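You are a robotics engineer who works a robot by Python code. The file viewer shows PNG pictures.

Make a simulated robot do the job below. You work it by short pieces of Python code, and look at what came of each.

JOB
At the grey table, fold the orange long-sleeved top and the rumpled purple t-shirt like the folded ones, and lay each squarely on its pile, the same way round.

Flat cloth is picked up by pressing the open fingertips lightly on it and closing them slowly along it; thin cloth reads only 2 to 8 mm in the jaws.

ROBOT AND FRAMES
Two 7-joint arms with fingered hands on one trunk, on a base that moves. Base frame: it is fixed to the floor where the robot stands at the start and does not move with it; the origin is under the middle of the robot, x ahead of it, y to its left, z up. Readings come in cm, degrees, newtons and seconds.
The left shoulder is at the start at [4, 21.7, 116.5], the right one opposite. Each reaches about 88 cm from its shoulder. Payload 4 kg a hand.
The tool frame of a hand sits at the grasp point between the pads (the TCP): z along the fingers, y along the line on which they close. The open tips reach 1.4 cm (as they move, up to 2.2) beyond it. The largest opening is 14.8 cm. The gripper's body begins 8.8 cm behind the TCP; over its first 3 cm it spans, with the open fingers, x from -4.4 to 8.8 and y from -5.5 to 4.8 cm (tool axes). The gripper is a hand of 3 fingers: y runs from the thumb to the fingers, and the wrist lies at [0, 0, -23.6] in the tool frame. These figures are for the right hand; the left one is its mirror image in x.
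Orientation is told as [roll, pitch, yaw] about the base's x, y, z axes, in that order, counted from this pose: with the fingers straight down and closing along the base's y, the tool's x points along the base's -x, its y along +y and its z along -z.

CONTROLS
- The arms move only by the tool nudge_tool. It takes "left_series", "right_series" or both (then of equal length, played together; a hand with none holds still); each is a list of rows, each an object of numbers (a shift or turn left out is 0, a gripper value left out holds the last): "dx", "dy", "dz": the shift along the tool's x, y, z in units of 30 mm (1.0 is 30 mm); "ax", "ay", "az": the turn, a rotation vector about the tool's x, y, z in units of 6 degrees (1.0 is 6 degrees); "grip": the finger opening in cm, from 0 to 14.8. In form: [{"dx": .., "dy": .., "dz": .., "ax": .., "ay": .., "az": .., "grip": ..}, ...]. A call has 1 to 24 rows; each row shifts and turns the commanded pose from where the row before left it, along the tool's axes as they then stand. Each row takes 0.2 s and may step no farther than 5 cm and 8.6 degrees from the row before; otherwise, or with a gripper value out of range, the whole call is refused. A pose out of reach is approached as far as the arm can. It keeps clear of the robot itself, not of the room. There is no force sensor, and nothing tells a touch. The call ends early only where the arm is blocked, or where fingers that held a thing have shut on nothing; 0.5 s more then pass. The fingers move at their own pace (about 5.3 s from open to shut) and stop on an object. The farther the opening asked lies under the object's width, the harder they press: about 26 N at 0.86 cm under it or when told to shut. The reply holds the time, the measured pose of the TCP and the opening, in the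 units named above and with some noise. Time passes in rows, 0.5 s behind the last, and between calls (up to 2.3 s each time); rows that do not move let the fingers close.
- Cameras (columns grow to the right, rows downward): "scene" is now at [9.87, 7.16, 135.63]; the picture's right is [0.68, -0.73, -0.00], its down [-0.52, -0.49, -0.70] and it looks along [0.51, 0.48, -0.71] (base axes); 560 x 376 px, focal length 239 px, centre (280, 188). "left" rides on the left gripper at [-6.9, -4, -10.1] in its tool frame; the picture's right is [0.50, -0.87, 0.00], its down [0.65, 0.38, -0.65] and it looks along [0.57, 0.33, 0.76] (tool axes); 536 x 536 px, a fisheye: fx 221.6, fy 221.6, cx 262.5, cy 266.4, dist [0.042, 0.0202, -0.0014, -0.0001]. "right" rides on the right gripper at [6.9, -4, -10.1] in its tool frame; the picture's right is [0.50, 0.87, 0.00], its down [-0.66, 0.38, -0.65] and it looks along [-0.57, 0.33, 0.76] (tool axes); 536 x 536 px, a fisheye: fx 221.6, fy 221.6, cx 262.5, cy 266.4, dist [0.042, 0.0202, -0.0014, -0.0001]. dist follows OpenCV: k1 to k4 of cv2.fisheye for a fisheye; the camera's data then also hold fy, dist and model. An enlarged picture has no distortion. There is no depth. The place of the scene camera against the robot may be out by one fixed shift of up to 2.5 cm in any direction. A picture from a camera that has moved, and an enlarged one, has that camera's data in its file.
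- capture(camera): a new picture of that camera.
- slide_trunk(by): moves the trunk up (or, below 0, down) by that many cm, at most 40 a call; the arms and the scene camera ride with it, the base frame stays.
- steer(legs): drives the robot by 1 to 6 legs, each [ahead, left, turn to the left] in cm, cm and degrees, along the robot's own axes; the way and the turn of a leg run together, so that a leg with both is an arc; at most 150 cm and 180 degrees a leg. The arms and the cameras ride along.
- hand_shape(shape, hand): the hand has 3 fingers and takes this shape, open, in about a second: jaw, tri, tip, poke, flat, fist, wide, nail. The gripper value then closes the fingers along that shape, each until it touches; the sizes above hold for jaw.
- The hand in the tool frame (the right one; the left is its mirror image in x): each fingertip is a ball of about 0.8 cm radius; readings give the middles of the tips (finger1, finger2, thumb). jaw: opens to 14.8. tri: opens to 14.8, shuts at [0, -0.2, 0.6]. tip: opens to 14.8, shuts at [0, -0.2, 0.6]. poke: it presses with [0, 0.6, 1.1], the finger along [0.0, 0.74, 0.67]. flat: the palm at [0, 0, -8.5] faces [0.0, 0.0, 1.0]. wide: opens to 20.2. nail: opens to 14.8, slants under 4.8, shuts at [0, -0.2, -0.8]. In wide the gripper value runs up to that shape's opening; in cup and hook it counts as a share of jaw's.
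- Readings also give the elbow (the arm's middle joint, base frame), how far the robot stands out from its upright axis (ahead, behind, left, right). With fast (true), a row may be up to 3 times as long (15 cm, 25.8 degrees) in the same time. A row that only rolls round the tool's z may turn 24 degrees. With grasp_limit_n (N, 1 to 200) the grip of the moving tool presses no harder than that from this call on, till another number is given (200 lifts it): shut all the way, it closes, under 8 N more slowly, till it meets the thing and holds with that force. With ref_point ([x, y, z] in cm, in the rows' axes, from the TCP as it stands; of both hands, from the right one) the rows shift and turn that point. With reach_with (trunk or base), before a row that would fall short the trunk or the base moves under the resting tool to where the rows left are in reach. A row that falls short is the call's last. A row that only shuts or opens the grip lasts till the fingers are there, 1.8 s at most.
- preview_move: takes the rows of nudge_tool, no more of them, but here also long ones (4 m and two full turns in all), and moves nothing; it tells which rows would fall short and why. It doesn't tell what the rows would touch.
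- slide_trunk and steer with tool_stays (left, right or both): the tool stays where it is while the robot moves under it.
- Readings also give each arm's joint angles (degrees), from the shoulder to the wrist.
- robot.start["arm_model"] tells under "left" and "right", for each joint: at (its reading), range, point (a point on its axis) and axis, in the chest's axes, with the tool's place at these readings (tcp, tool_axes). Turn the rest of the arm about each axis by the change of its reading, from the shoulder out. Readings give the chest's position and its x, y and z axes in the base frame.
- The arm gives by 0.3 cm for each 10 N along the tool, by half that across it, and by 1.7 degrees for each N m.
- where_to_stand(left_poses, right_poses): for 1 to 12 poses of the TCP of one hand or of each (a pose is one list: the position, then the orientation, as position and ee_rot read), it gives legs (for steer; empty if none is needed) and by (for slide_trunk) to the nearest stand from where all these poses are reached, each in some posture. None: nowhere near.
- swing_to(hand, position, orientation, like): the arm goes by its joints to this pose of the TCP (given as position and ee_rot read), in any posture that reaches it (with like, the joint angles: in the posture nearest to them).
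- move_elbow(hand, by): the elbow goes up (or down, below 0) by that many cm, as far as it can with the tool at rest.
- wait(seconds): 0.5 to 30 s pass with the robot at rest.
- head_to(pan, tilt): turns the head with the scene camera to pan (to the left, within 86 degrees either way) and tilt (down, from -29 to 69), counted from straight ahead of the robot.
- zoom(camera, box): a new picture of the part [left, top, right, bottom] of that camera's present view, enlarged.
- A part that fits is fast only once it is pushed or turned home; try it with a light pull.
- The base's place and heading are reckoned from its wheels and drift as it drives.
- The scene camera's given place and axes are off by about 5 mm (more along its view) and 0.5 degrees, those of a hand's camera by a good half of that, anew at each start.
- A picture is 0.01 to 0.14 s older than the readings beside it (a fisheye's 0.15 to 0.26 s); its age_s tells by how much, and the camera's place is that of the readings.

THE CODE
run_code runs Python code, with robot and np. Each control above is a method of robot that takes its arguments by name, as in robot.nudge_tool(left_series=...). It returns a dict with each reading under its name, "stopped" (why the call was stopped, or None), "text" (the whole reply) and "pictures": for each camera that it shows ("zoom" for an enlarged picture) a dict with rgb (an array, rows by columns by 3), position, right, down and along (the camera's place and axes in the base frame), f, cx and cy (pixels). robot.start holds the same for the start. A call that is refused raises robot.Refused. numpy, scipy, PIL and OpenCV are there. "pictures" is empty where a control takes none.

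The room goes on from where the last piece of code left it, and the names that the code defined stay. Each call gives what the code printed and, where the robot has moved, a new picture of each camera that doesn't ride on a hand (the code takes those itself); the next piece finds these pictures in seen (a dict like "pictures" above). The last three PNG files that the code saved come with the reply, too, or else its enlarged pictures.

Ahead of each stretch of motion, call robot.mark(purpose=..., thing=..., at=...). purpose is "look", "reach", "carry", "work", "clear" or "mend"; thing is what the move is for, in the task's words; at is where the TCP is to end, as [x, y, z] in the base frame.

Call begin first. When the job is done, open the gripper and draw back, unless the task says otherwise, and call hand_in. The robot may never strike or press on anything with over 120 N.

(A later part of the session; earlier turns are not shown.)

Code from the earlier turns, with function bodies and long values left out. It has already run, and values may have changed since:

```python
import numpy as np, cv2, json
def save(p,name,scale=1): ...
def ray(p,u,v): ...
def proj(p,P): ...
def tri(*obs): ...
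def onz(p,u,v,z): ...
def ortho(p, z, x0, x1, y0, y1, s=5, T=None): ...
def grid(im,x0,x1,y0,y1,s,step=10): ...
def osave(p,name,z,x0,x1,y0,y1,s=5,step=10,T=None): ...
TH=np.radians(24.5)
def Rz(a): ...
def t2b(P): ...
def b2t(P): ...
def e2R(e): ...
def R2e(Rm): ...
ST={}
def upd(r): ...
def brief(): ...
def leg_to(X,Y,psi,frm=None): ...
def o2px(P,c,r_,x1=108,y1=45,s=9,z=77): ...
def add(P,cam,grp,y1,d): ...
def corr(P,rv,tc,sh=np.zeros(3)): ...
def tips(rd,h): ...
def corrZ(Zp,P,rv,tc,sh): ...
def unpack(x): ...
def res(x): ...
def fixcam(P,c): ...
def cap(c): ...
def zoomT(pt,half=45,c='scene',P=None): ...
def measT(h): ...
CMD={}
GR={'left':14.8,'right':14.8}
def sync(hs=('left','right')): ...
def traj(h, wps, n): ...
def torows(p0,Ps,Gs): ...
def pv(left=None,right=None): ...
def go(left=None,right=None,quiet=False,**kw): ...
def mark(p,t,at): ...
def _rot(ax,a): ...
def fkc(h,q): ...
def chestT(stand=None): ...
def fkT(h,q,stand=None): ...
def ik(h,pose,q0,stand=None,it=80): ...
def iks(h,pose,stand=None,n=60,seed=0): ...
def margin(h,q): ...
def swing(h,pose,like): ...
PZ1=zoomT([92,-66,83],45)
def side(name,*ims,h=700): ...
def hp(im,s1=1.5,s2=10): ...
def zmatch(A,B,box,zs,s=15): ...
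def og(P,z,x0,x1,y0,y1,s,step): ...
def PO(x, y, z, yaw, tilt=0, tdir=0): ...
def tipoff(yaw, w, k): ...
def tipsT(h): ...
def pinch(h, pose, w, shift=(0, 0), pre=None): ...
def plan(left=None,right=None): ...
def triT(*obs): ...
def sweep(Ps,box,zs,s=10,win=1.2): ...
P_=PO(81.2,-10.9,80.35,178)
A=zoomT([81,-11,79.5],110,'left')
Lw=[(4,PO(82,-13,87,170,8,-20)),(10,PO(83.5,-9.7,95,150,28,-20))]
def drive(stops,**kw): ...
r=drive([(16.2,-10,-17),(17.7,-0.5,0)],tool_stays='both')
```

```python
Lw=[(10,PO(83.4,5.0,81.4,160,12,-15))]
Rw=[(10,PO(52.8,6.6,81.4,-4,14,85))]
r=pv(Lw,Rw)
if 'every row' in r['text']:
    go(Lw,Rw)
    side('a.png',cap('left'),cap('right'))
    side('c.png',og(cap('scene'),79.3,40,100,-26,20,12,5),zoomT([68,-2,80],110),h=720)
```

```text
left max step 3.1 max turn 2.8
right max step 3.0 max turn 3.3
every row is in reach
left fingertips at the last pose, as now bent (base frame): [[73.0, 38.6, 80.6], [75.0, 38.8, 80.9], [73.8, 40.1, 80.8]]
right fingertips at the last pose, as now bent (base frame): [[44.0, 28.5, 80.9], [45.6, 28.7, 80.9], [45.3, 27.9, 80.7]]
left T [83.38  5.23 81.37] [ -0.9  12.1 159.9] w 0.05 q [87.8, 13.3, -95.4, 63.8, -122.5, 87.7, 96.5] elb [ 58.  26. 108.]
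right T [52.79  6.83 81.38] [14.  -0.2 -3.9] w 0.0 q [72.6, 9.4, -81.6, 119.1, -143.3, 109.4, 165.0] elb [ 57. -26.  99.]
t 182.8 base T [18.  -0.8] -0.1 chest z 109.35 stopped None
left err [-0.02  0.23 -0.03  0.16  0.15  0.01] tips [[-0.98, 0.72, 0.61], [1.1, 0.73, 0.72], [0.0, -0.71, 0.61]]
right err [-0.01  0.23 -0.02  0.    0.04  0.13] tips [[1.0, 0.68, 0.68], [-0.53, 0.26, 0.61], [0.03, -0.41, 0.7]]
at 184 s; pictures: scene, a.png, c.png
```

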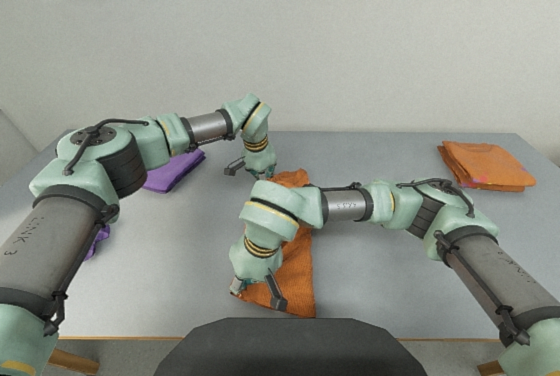

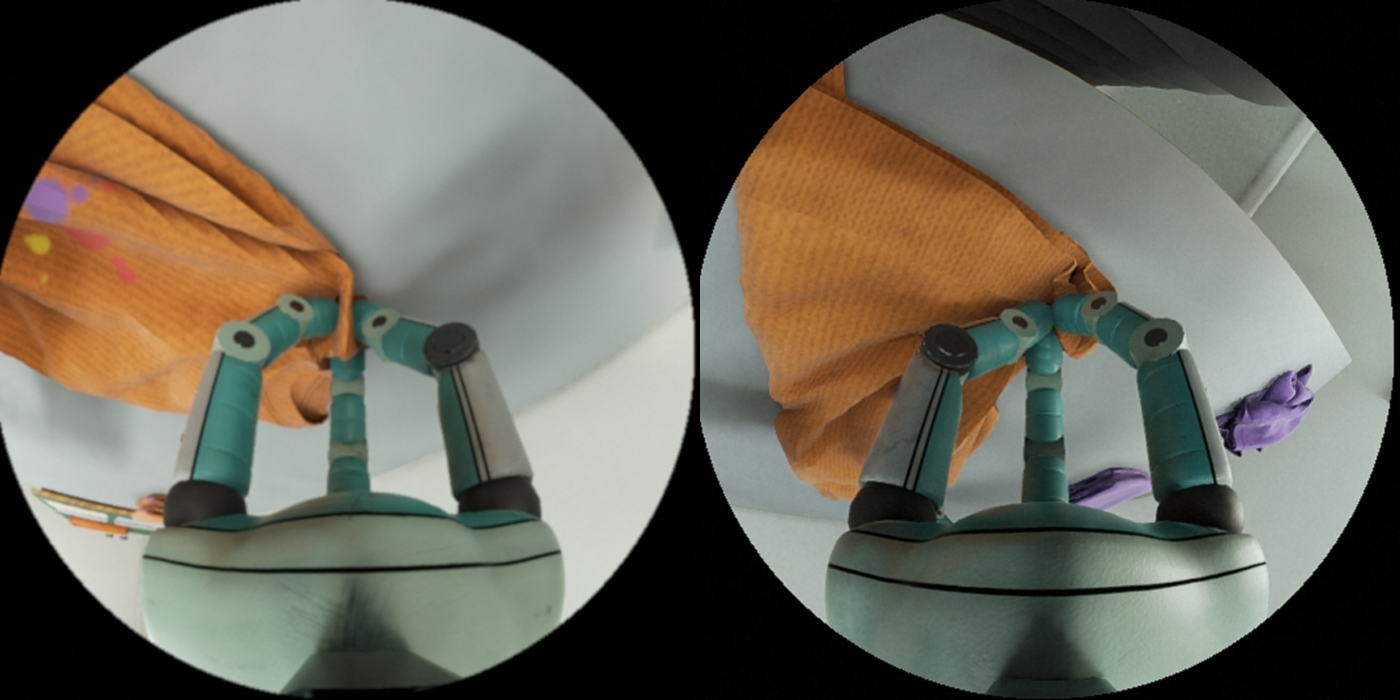

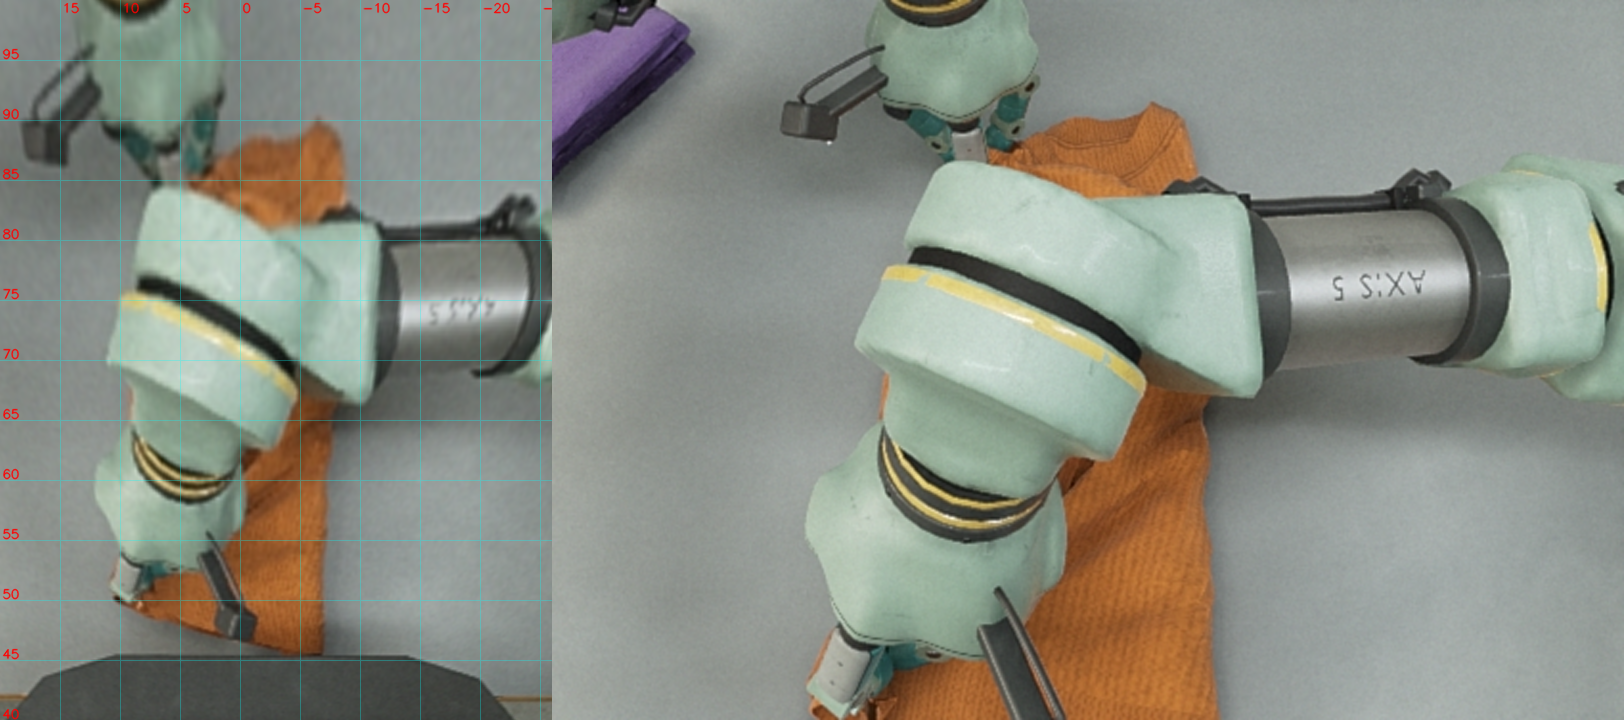

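```python
mark('clear','orange top',[80,12,90])
Lw=[(2,PO(83.4,5.0,80.7,165,4,-15),0.3),(3,PO(83.4,5.0,80.6,165,3,-15),5.4),(12,PO(84.2,6.8,80.6,165,3,-15),5.4),(16,PO(83.5,8,86,160,5,0),5.4),(24,PO(80,15,89,150,5,0),5)]
Rw=[(2,PO(52.8,6.6,81.0,-4,10,85),0.3),(3,PO(52.8,6.6,81.0,-4,10,85),4.4),(11,PO(52,6.6,81.0,-4,10,85),4.4),(15,PO(54,4,88,0,10,85),4.4),(24,PO(74,-18,90,20),5)]
r=pv(Lw,Rw)
if 'every row' in r['text']:
    go(Lw,Rw)
    side('a.png',cap('left'),cap('right'))
    Zs=zoomT([68,0,80],120)
    side('c.png',og(Zs,79.3,40,100,-20,20,14,5),Zs,h=840)
```

```text
left max step 1.9 max turn 5.0
right max step 4.6 max turn 3.4
every row is in reach
left fingertips at the last pose, as now bent (base frame): [[65.4, 46.5, 88.2], [67.5, 46.3, 88.3], [66.6, 47.8, 88.4]]
right fingertips at the last pose, as now bent (base frame): [[73.5, 14.3, 89.4], [74.9, 15.2, 89.4], [75.0, 14.2, 89.4]]
left T [79.96 15.27 88.96] [ -2.5   4.6 149.8] w 5.14 q [98.3, 25.4, -99.3, 73.0, -115.8, 99.7, 76.4] elb [ 56.  34. 114.]
right T [ 74.01 -17.78  89.99] [ 0.1 -0.1 20.1] w 4.92 q [95.9, 30.5, -91.5, 85.0, -121.7, 111.8, 88.0] elb [ 55. -39. 113.]
t 189.1 base T [18.  -0.8] -0.1 chest z 109.35 stopped None
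left err [-0.04  0.27 -0.04  0.    0.27 -0.11] tips [[-2.87, 1.68, 0.62], [2.9, 1.71, 0.62], [-0.02, -3.37, 0.57]]
right err [ 0.01  0.22 -0.01  0.1  -0.1   0.1 ] tips [[2.96, 1.74, 0.58], [-2.82, 1.68, 0.64], [-0.03, -3.23, 0.61]]
at 189 s; pictures: scene, a.png, c.png
```

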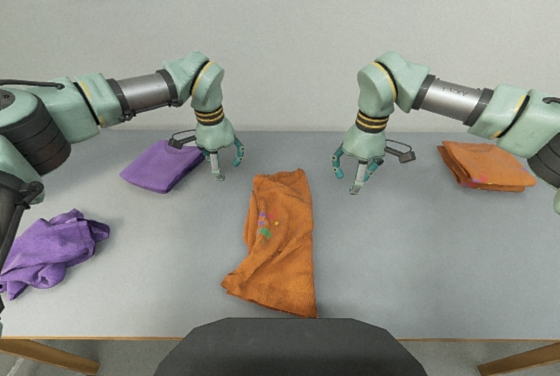

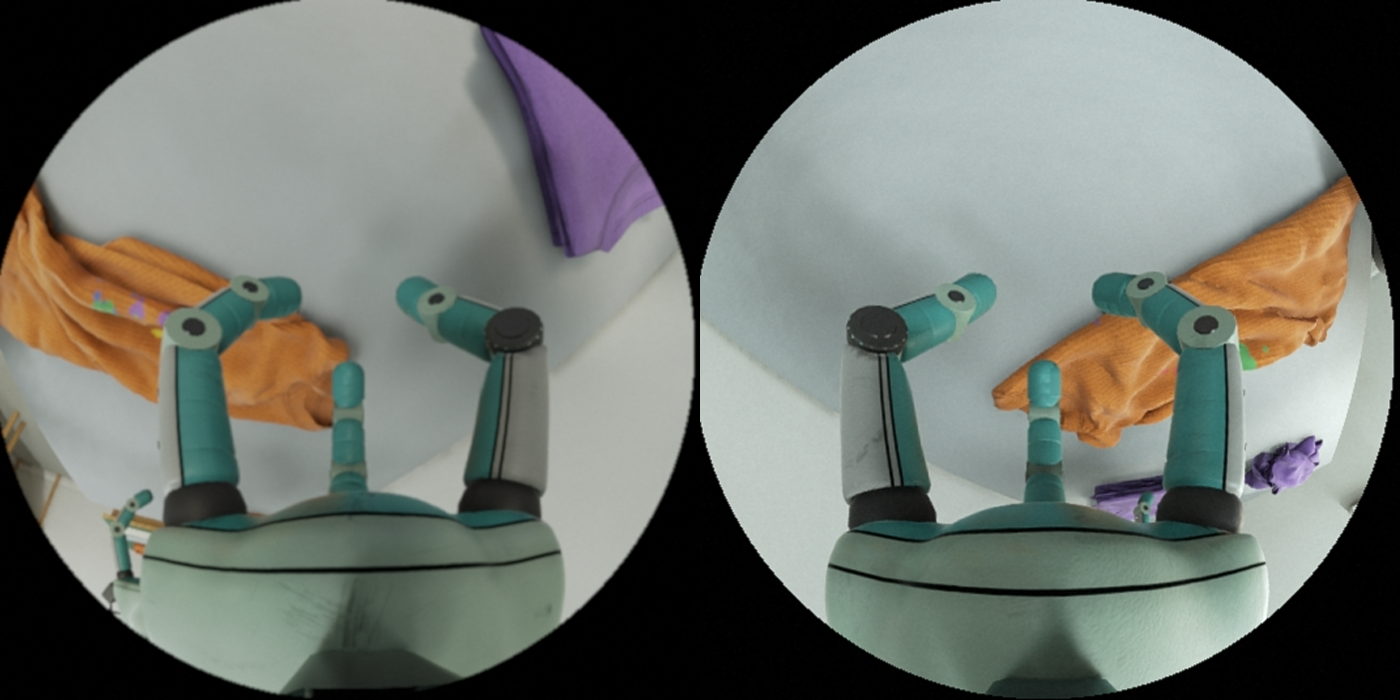

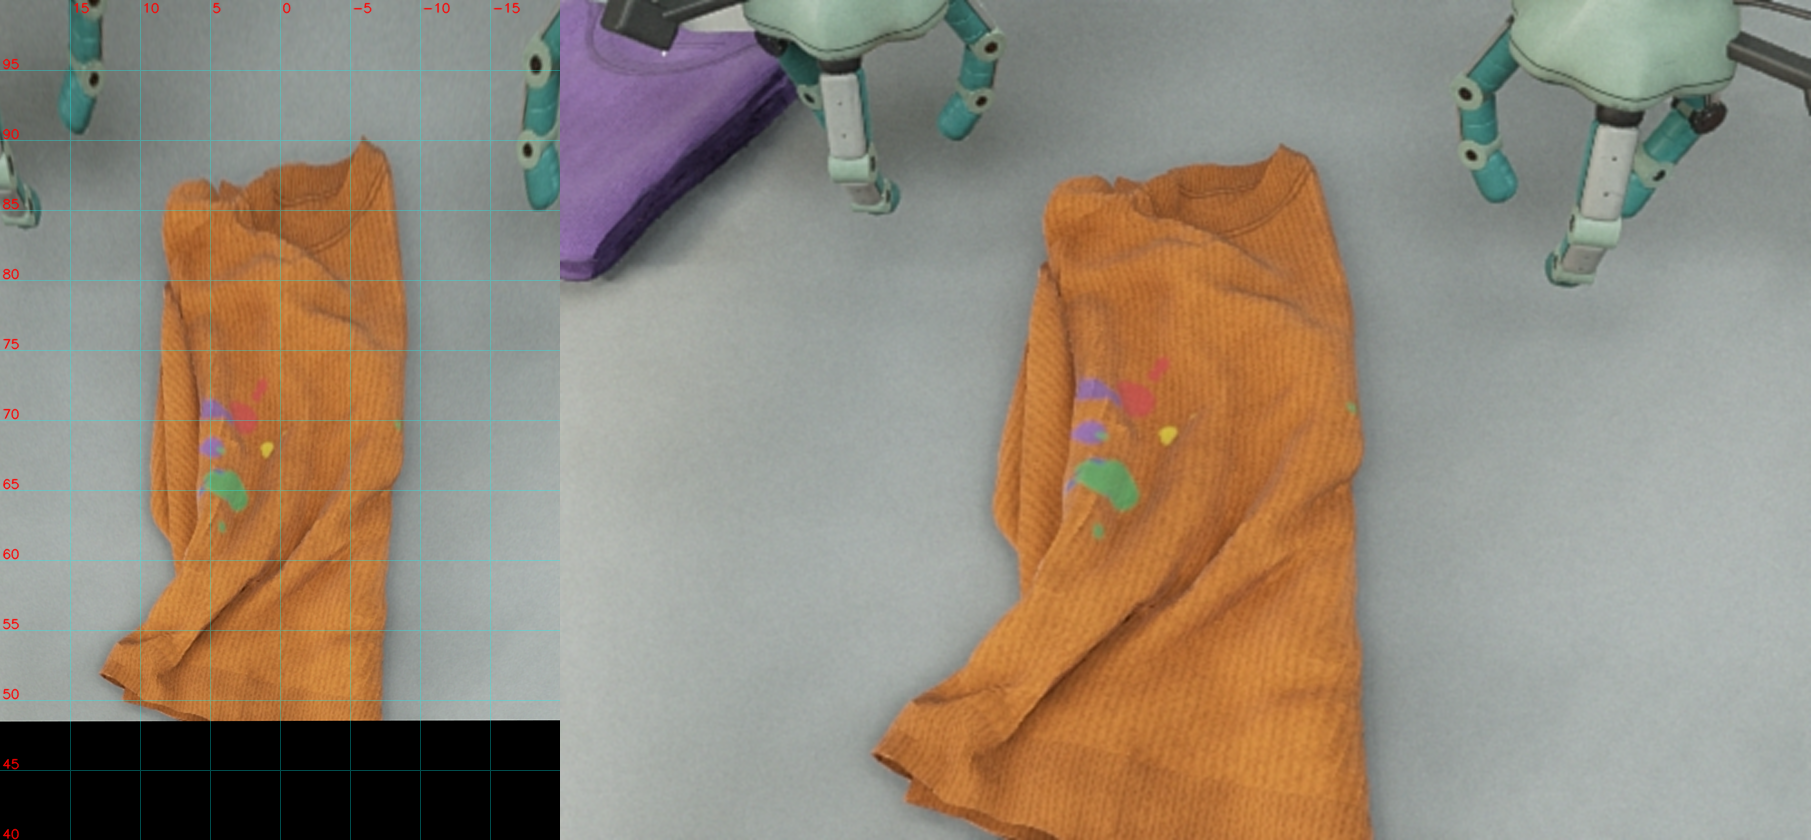

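```python
PZ2=zoomT([90,-66,83],60); PP2=zoomT([90,38,82],55)
side('a.png',PZ1,PZ2,h=560)
side('b.png',PP2,zoomT([55,58,82],60),h=560)
Lw=[(13,PO(83.2,8.2,83.5,60,3,-20),4.4)]
Rw=[(13,PO(85,-8,83.5,117,6,20),4.4)]
r=pv(Lw+[(17,PO(83.3,7.5,79.7,60,3,-20))],Rw+[(17,PO(85.1,-7.3,79.7,117,6,20))])
```

```text
left max step 0.9 max turn 7.5
right max step 1.3 max turn 8.1
every row is in reach
left fingertips at the last pose, as now bent (base frame): [[71.2, 44.6, 79.0], [70.7, 38.9, 79.0], [75.9, 41.3, 79.3]]
right fingertips at the last pose, as now bent (base frame): [[81.6, 25.8, 79.0], [77.1, 29.4, 78.9], [82.4, 31.5, 79.5]]
at 189 s; pictures: scene, a.png, b.png
```

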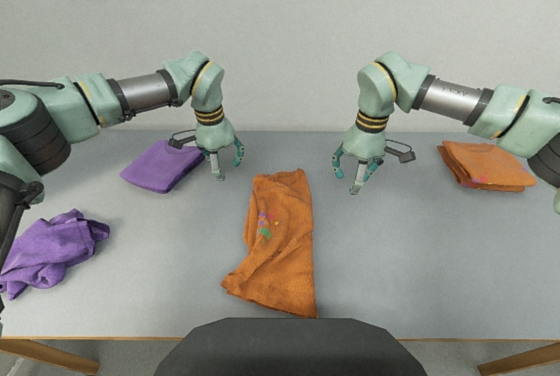

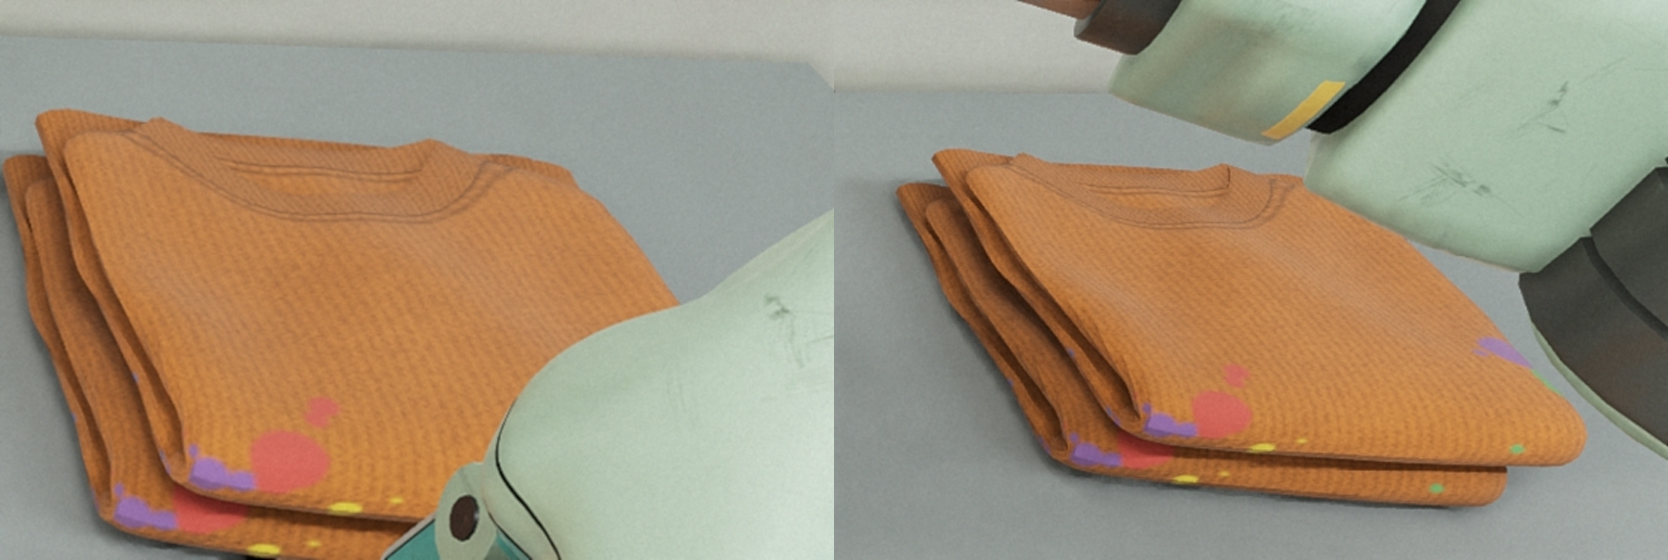

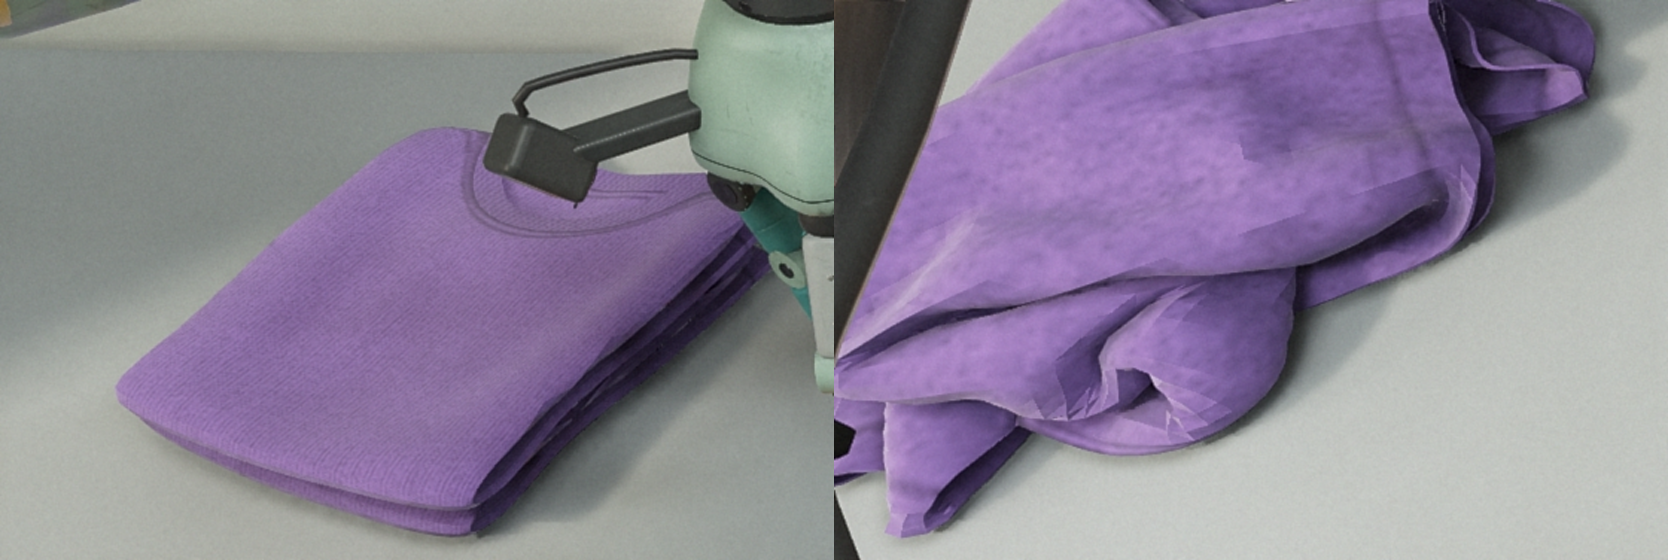

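```python
k=np.asarray(PZ1['rgb']).shape[0]/560
def shiftcam(P,d):
    Q=dict(P); Q['position']=np.array(P['position'])+t2b(d); return Q
PZ1s=shiftcam(PZ1,[-.4,-.7,0])
for nm,a,b in [('collarL',(158,118),(1020,153)),('collarR',(432,140),(1224,165)),('hemL',(42,112),(937,150)),('red',(322,409),(1235,375)),('yellow',(345,508),(1262,447)),('lowyellow',(265,550),(1186,479)),('lowhemL',(6,158),(899,186))]:
    print(nm,triT((PZ1s,a[0]*k,a[1]*k),(PZ2,(b[0]-834)*k,b[1]*k)))
mark('reach','orange top, both shoulder corners',[83.2,8.2,83.5])
go(Lw,Rw)
side('a.png',zoomT([84,5,80],130,'left'),zoomT([85,-4,80],130,'right'))
side('b.png',og(cap('left'),79.8,74,94,-10,12,30,2),og(cap('right'),79.3,74,94,-12,10,30,2),h=600)
```

```text
collarL (array([100.5, -60.5,  83.1]), [0.23, 0.23])
collarR (array([ 99.1, -69.7,  83.5]), [0.27, 0.27])
hemL (array([100.4, -56.2,  83.3]), [0.19, 0.19])
red (array([ 82.2, -59.2,  84.7]), [0.31, 0.31])
yellow (array([ 79.4, -59.6,  83.2]), [0.28, 0.28])
lowyellow (array([ 80.3, -58.6,  80.4]), [0.29, 0.29])
lowhemL (array([101.3, -55.9,  80.6]), [0.24, 0.24])
left T [83.21  8.42 83.46] [-3.1 -0.3 59.9] w 4.34 q [94.2, 10.5, -105.9, 51.9, -106.0, 92.6, -17.6] elb [ 58.  24. 111.]
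right T [85.02 -7.73 83.49] [ -5.8   1.  117.1] w 4.38 q [91.8, 5.7, -100.9, 45.2, -111.5, 93.1, -15.8] elb [ 59. -23. 110.]
t 193.7 base T [18.  -0.8] -0.1 chest z 109.35 stopped None
left err [ 0.01  0.22 -0.04 -0.15  0.22 -0.11] tips [[-2.47, 1.55, 0.56], [2.55, 1.45, 0.56], [0.03, -3.1, 0.56]]
right err [ 0.02  0.27 -0.01  0.16  0.27  0.14] tips [[2.57, 1.5, 0.64], [-2.66, 1.44, 0.6], [-0.12, -3.03, 0.68]]
at 194 s; pictures: scene, a.png, b.png
```

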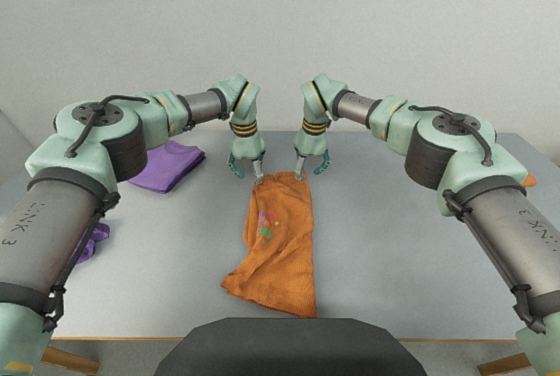

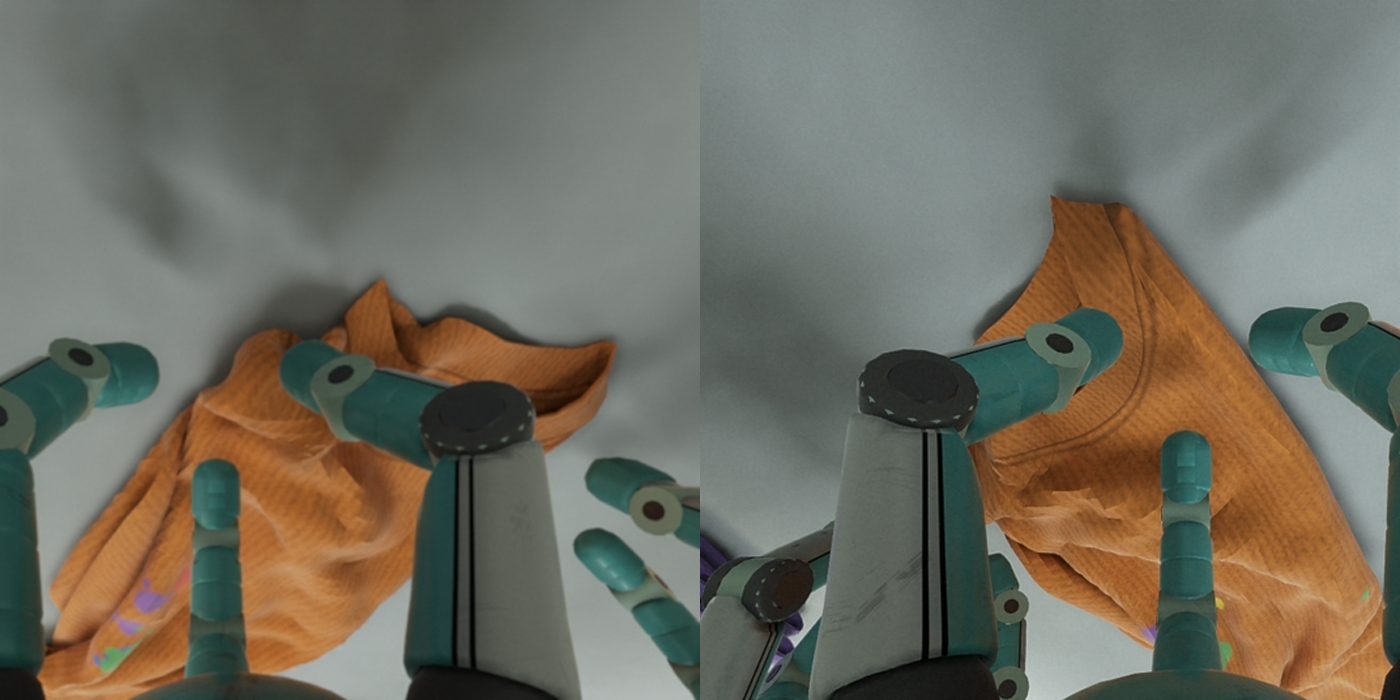

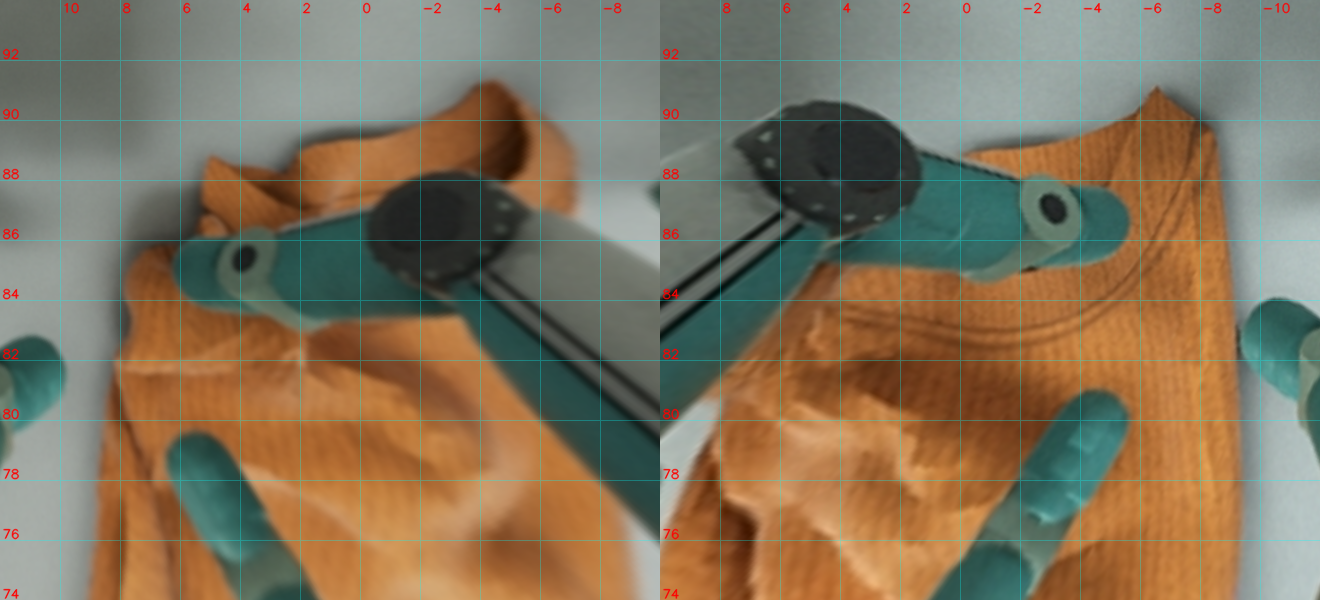

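```python
PL=PO(82.6,7.0,80.35,60,2,-20); PR=PO(84.9,-8.5,79.72,118,5,20)
go([(3,PO(82.7,7.2,82,60,2,-20),4.4),(6,PL,4.4)],[(3,PO(84.9,-8.4,81.5,118,5,20),4.4),(6,PR,4.4)],quiet=True)
for h in('left','right'): print(tipsT(h),measT(h).round(2))
A,B=zoomT([83,6,80],110,'left'),zoomT([85,-7,79],110,'right')
go(pinch('left',PL,4.4,(-0.6,-0.8)),pinch('right',PR,4.4,(-0.6,0.8)))
GR['left']=GR['right']=0
side('a.png',A,B,h=550)
side('b.png',zoomT([82,6,80],110,'left'),zoomT([84.5,-7,79],110,'right'),h=550)
side('c.png',zoomT([80,0,80],60),h=550)
```

```text
[[82.5 10.2 79.8]
 [80.1  5.8 79.8]
 [85.3  5.7 79.9]] [82.6   7.25 80.37 -2.1  -0.1  59.9 ]
[[ 84.8 -11.2  79.2]
 [ 82.4  -6.5  79.2]
 [ 87.5  -6.7  79.5]] [ 84.83  -8.23  79.94  -4.9    0.5  118.  ]
left T [82.05  6.44 80.4 ] [-2.1 -0.1 59.9] w 0.23 q [91.3, 8.5, -106.1, 52.2, -106.7, 90.7, -14.3] elb [ 59.  23. 109.]
right T [84.37 -7.54 79.94] [ -5.1   0.7 118. ] w 0.0 q [88.4, 5.3, -101.2, 44.7, -111.7, 90.5, -15.5] elb [ 59. -23. 108.]
t 200.3 base T [18.  -0.8] -0.1 chest z 109.35 stopped None
left err [ 0.05  0.24  0.05 -0.13  0.25 -0.11] tips [[-0.56, 0.3, 0.7], [1.21, 0.65, 0.63], [0.04, -1.05, 0.63]]
right err [ 0.07  0.16  0.22 -0.15  0.01  0.03] tips [[0.38, 0.51, 0.78], [-0.64, 0.31, 0.73], [0.0, -0.43, 0.69]]
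at 200 s; pictures: scene, a.png, b.png, c.png
```

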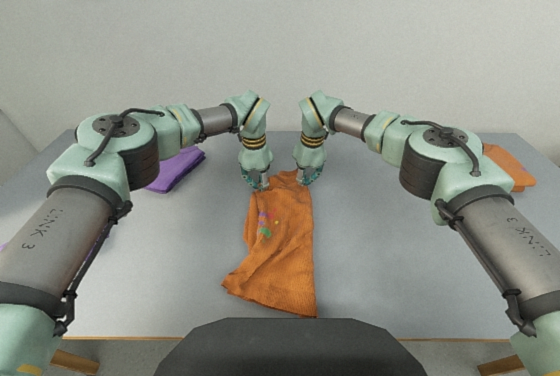

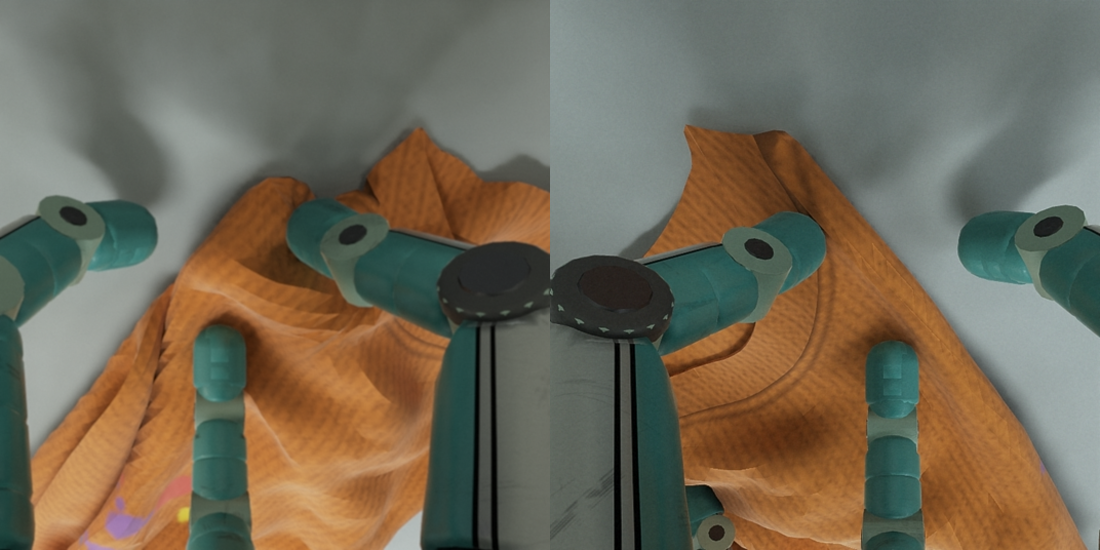

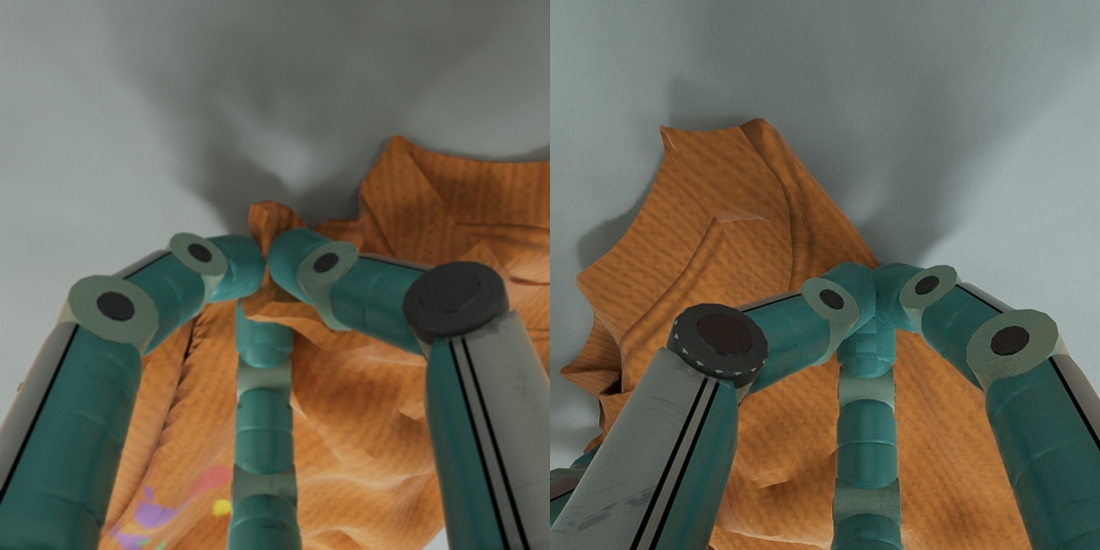

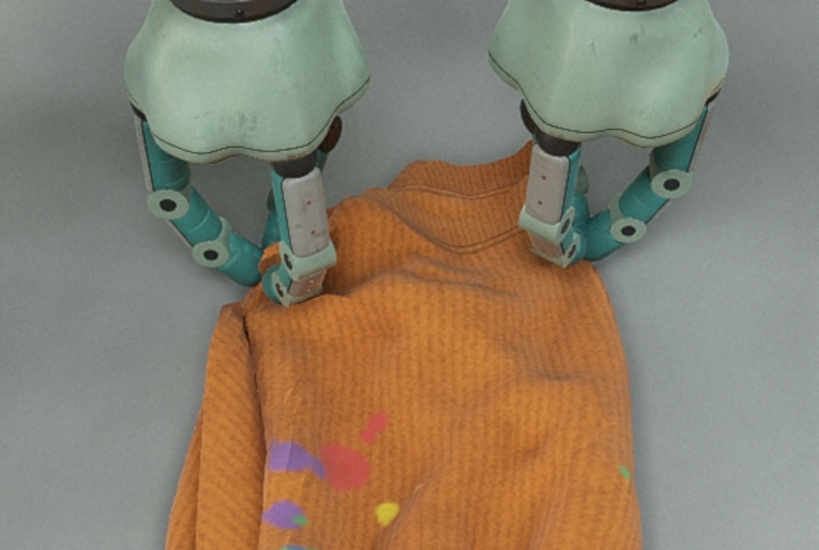

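```python
mark('mend','orange top, right shoulder corner',[80.5,-8.6,79.8])
Rw=[(6,PO(80.3,-8.6,79.8,118,0,20),0),(9,PO(80.6,-8.9,82.6,118),0.4),(10,PO(80.6,-8.9,83,118),4.6),(17,PO(81.5,-9.3,83.2,118),4.6)]
go(None,Rw)
side('a.png',zoomT([83,-6,80],130,'right'),zoomT([80,0,80],60),h=650)
side('b.png',og(cap('right'),79.3,72,92,-14,8,30,2),h=600)
```

```text
left T [82.07  6.42 80.39] [-2.1 -0.1 59.9] w 0.23 q [91.3, 8.5, -106.1, 52.3, -106.7, 90.7, -14.3] elb [ 59.  23. 110.]
right T [81.41 -9.05 83.2 ] [  0.    0.1 118.2] w 4.58 q [93.0, 8.9, -103.2, 52.8, -110.0, 97.8, -15.2] elb [ 58. -26. 111.]
t 203.9 base T [18.  -0.8] -0.1 chest z 109.35 stopped None
right err [-0.09  0.25  0.    0.    0.1   0.2 ] tips [[2.7, 1.45, 0.59], [-2.7, 1.4, 0.52], [0.02, -3.02, 0.61]]
at 204 s; pictures: scene, a.png, b.png
```

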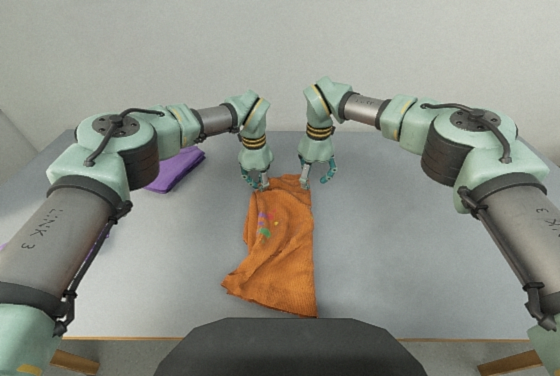

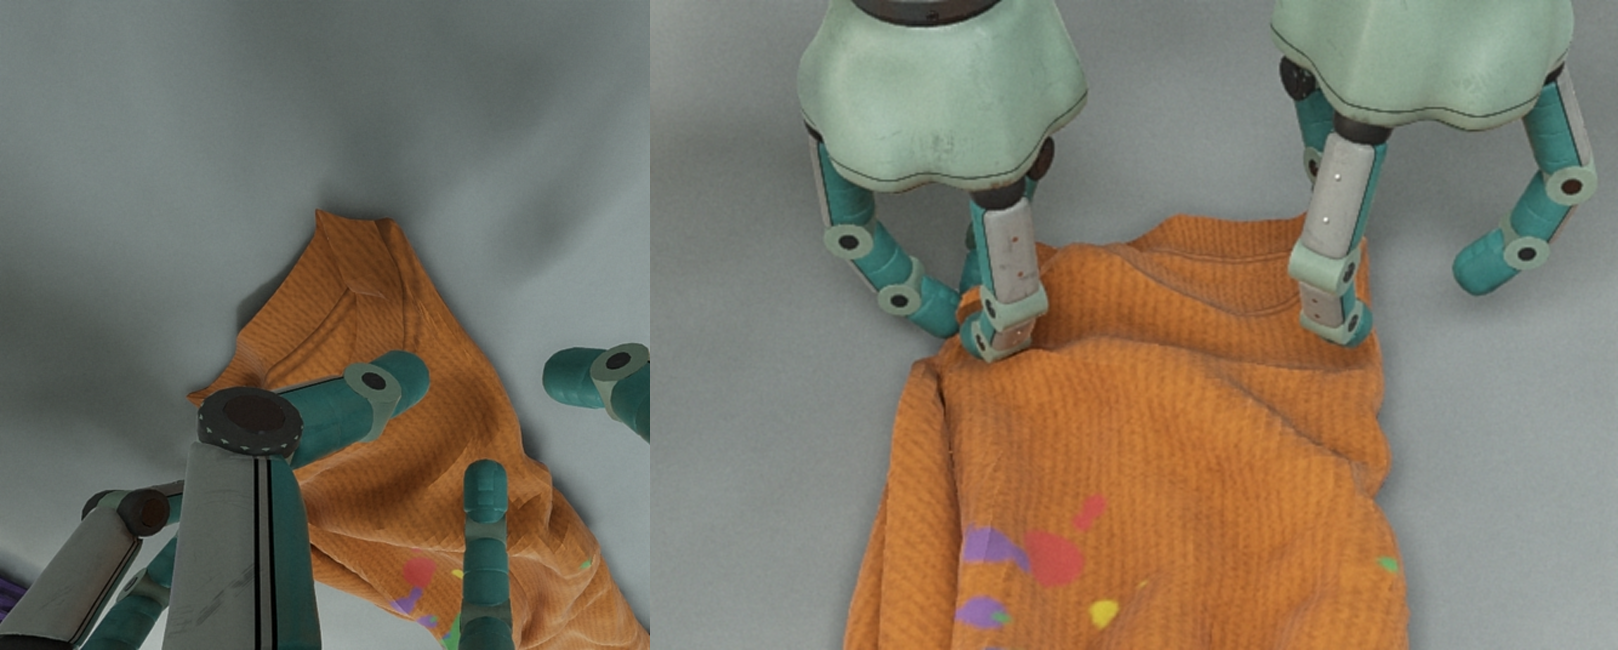

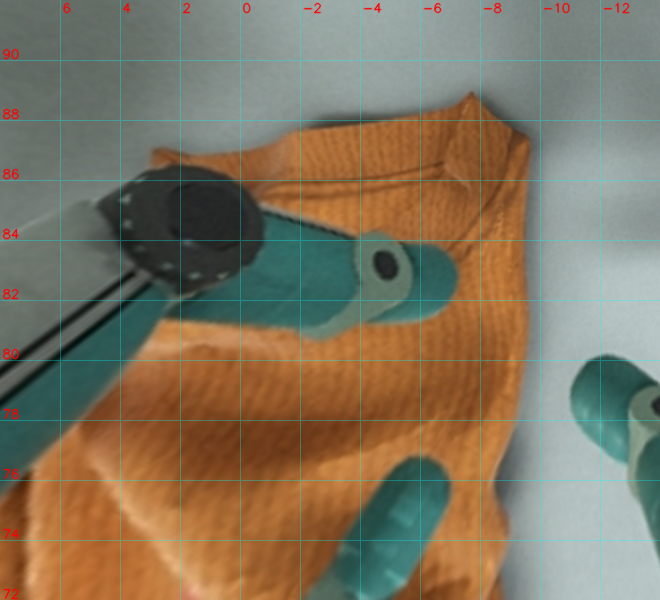

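```python
PR=PO(83.1,-9.4,79.6,120)
go(None,[(3,PO(83,-9.4,81.3,120),4.6),(6,PR,4.6)],quiet=True); print(tipsT('right'),measT('right').round(2))
B=zoomT([83,-8,79],110,'right')
go(None,pinch('right',PR,4.6,(-0.4,0.7))); GR['right']=0
side('a.png',B,zoomT([83,-8,79],110,'right'),h=600)
side('c.png',zoomT([80,0,80],60),h=550)
```

```text
[[ 83.2 -12.2  79.2]
 [ 80.4  -7.6  79.1]
 [ 85.7  -7.7  79.2]] [ 83.09  -9.12  79.79   0.     0.   119.8 ]
left T [82.06  6.43 80.4 ] [-2.1 -0.1 59.9] w 0.23 q [91.3, 8.5, -106.1, 52.2, -106.7, 90.7, -14.3] elb [ 59.  23. 109.]
right T [82.75 -8.48 79.7 ] [ -0.    0.1 119.8] w 0.62 q [89.0, 4.6, -103.9, 42.9, -109.4, 95.4, -21.0] elb [ 59. -23. 108.]
t 210.4 base T [18.  -0.8] -0.1 chest z 109.35 stopped None
right err [ 0.05  0.22  0.1  -0.    0.1  -0.2 ] tips [[0.2, 0.56, 0.6], [-0.66, 0.48, 0.15], [0.03, -0.93, 0.47]]
at 210 s; pictures: scene, a.png, c.png
```

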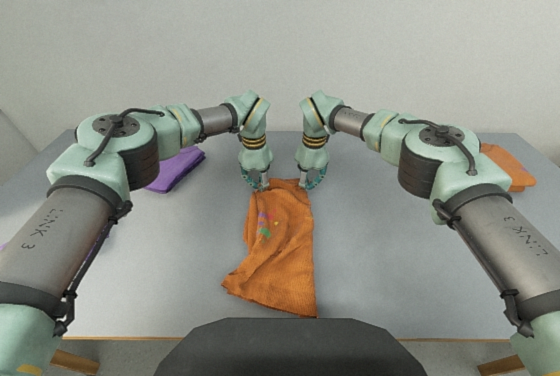

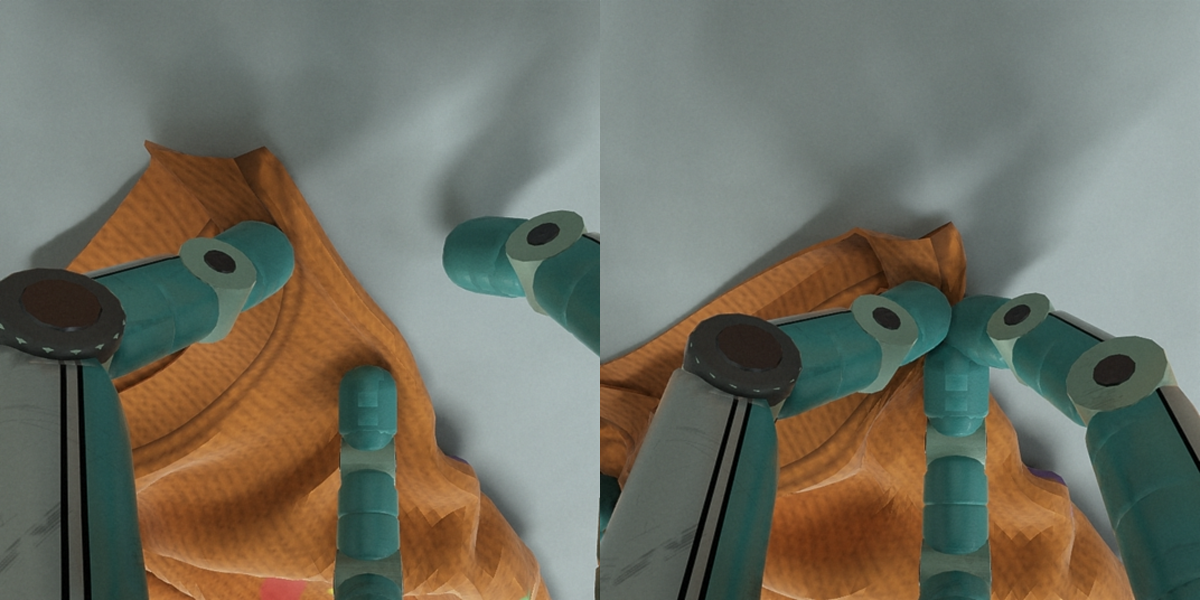

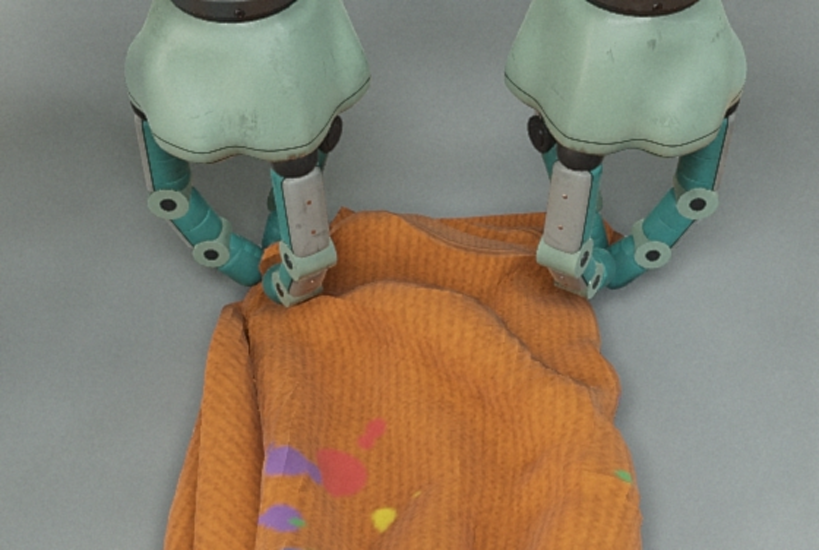

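```python
mark('carry','orange top',[72,0,128])
go([(7,PO(79,6.2,88,60,12,0))],[(7,PO(79,-8.8,88,120,12,0))])
side('a.png',zoomT([79,5,87],130,'left'),zoomT([79,-7,87],130,'right'),h=600)
side('c.png',zoomT([75,0,83],80),h=650)
```

```text
left T [78.97  6.44 87.92] [-10.5  -5.9  60.7] w 0.22 q [100.9, 17.6, -105.3, 80.2, -114.6, 88.5, 6.8] elb [ 57.  29. 115.]
right T [79.03 -8.58 87.94] [-10.3   6.2 119.3] w 0.6 q [98.5, 17.8, -100.9, 79.8, -119.4, 92.8, 4.9] elb [ 57. -31. 114.]
t 213.4 base T [18.  -0.8] -0.1 chest z 109.34 stopped None
left err [-0.03  0.24 -0.08 -0.07  0.07  0.15] tips [[-0.56, 0.3, 0.7], [1.19, 0.55, 0.58], [0.04, -1.05, 0.63]]
right err [ 0.03  0.22 -0.06  0.13  0.23 -0.15] tips [[0.2, 0.56, 0.6], [-0.66, 0.48, 0.15], [0.03, -0.93, 0.47]]
at 213 s; pictures: scene, a.png, c.png
```

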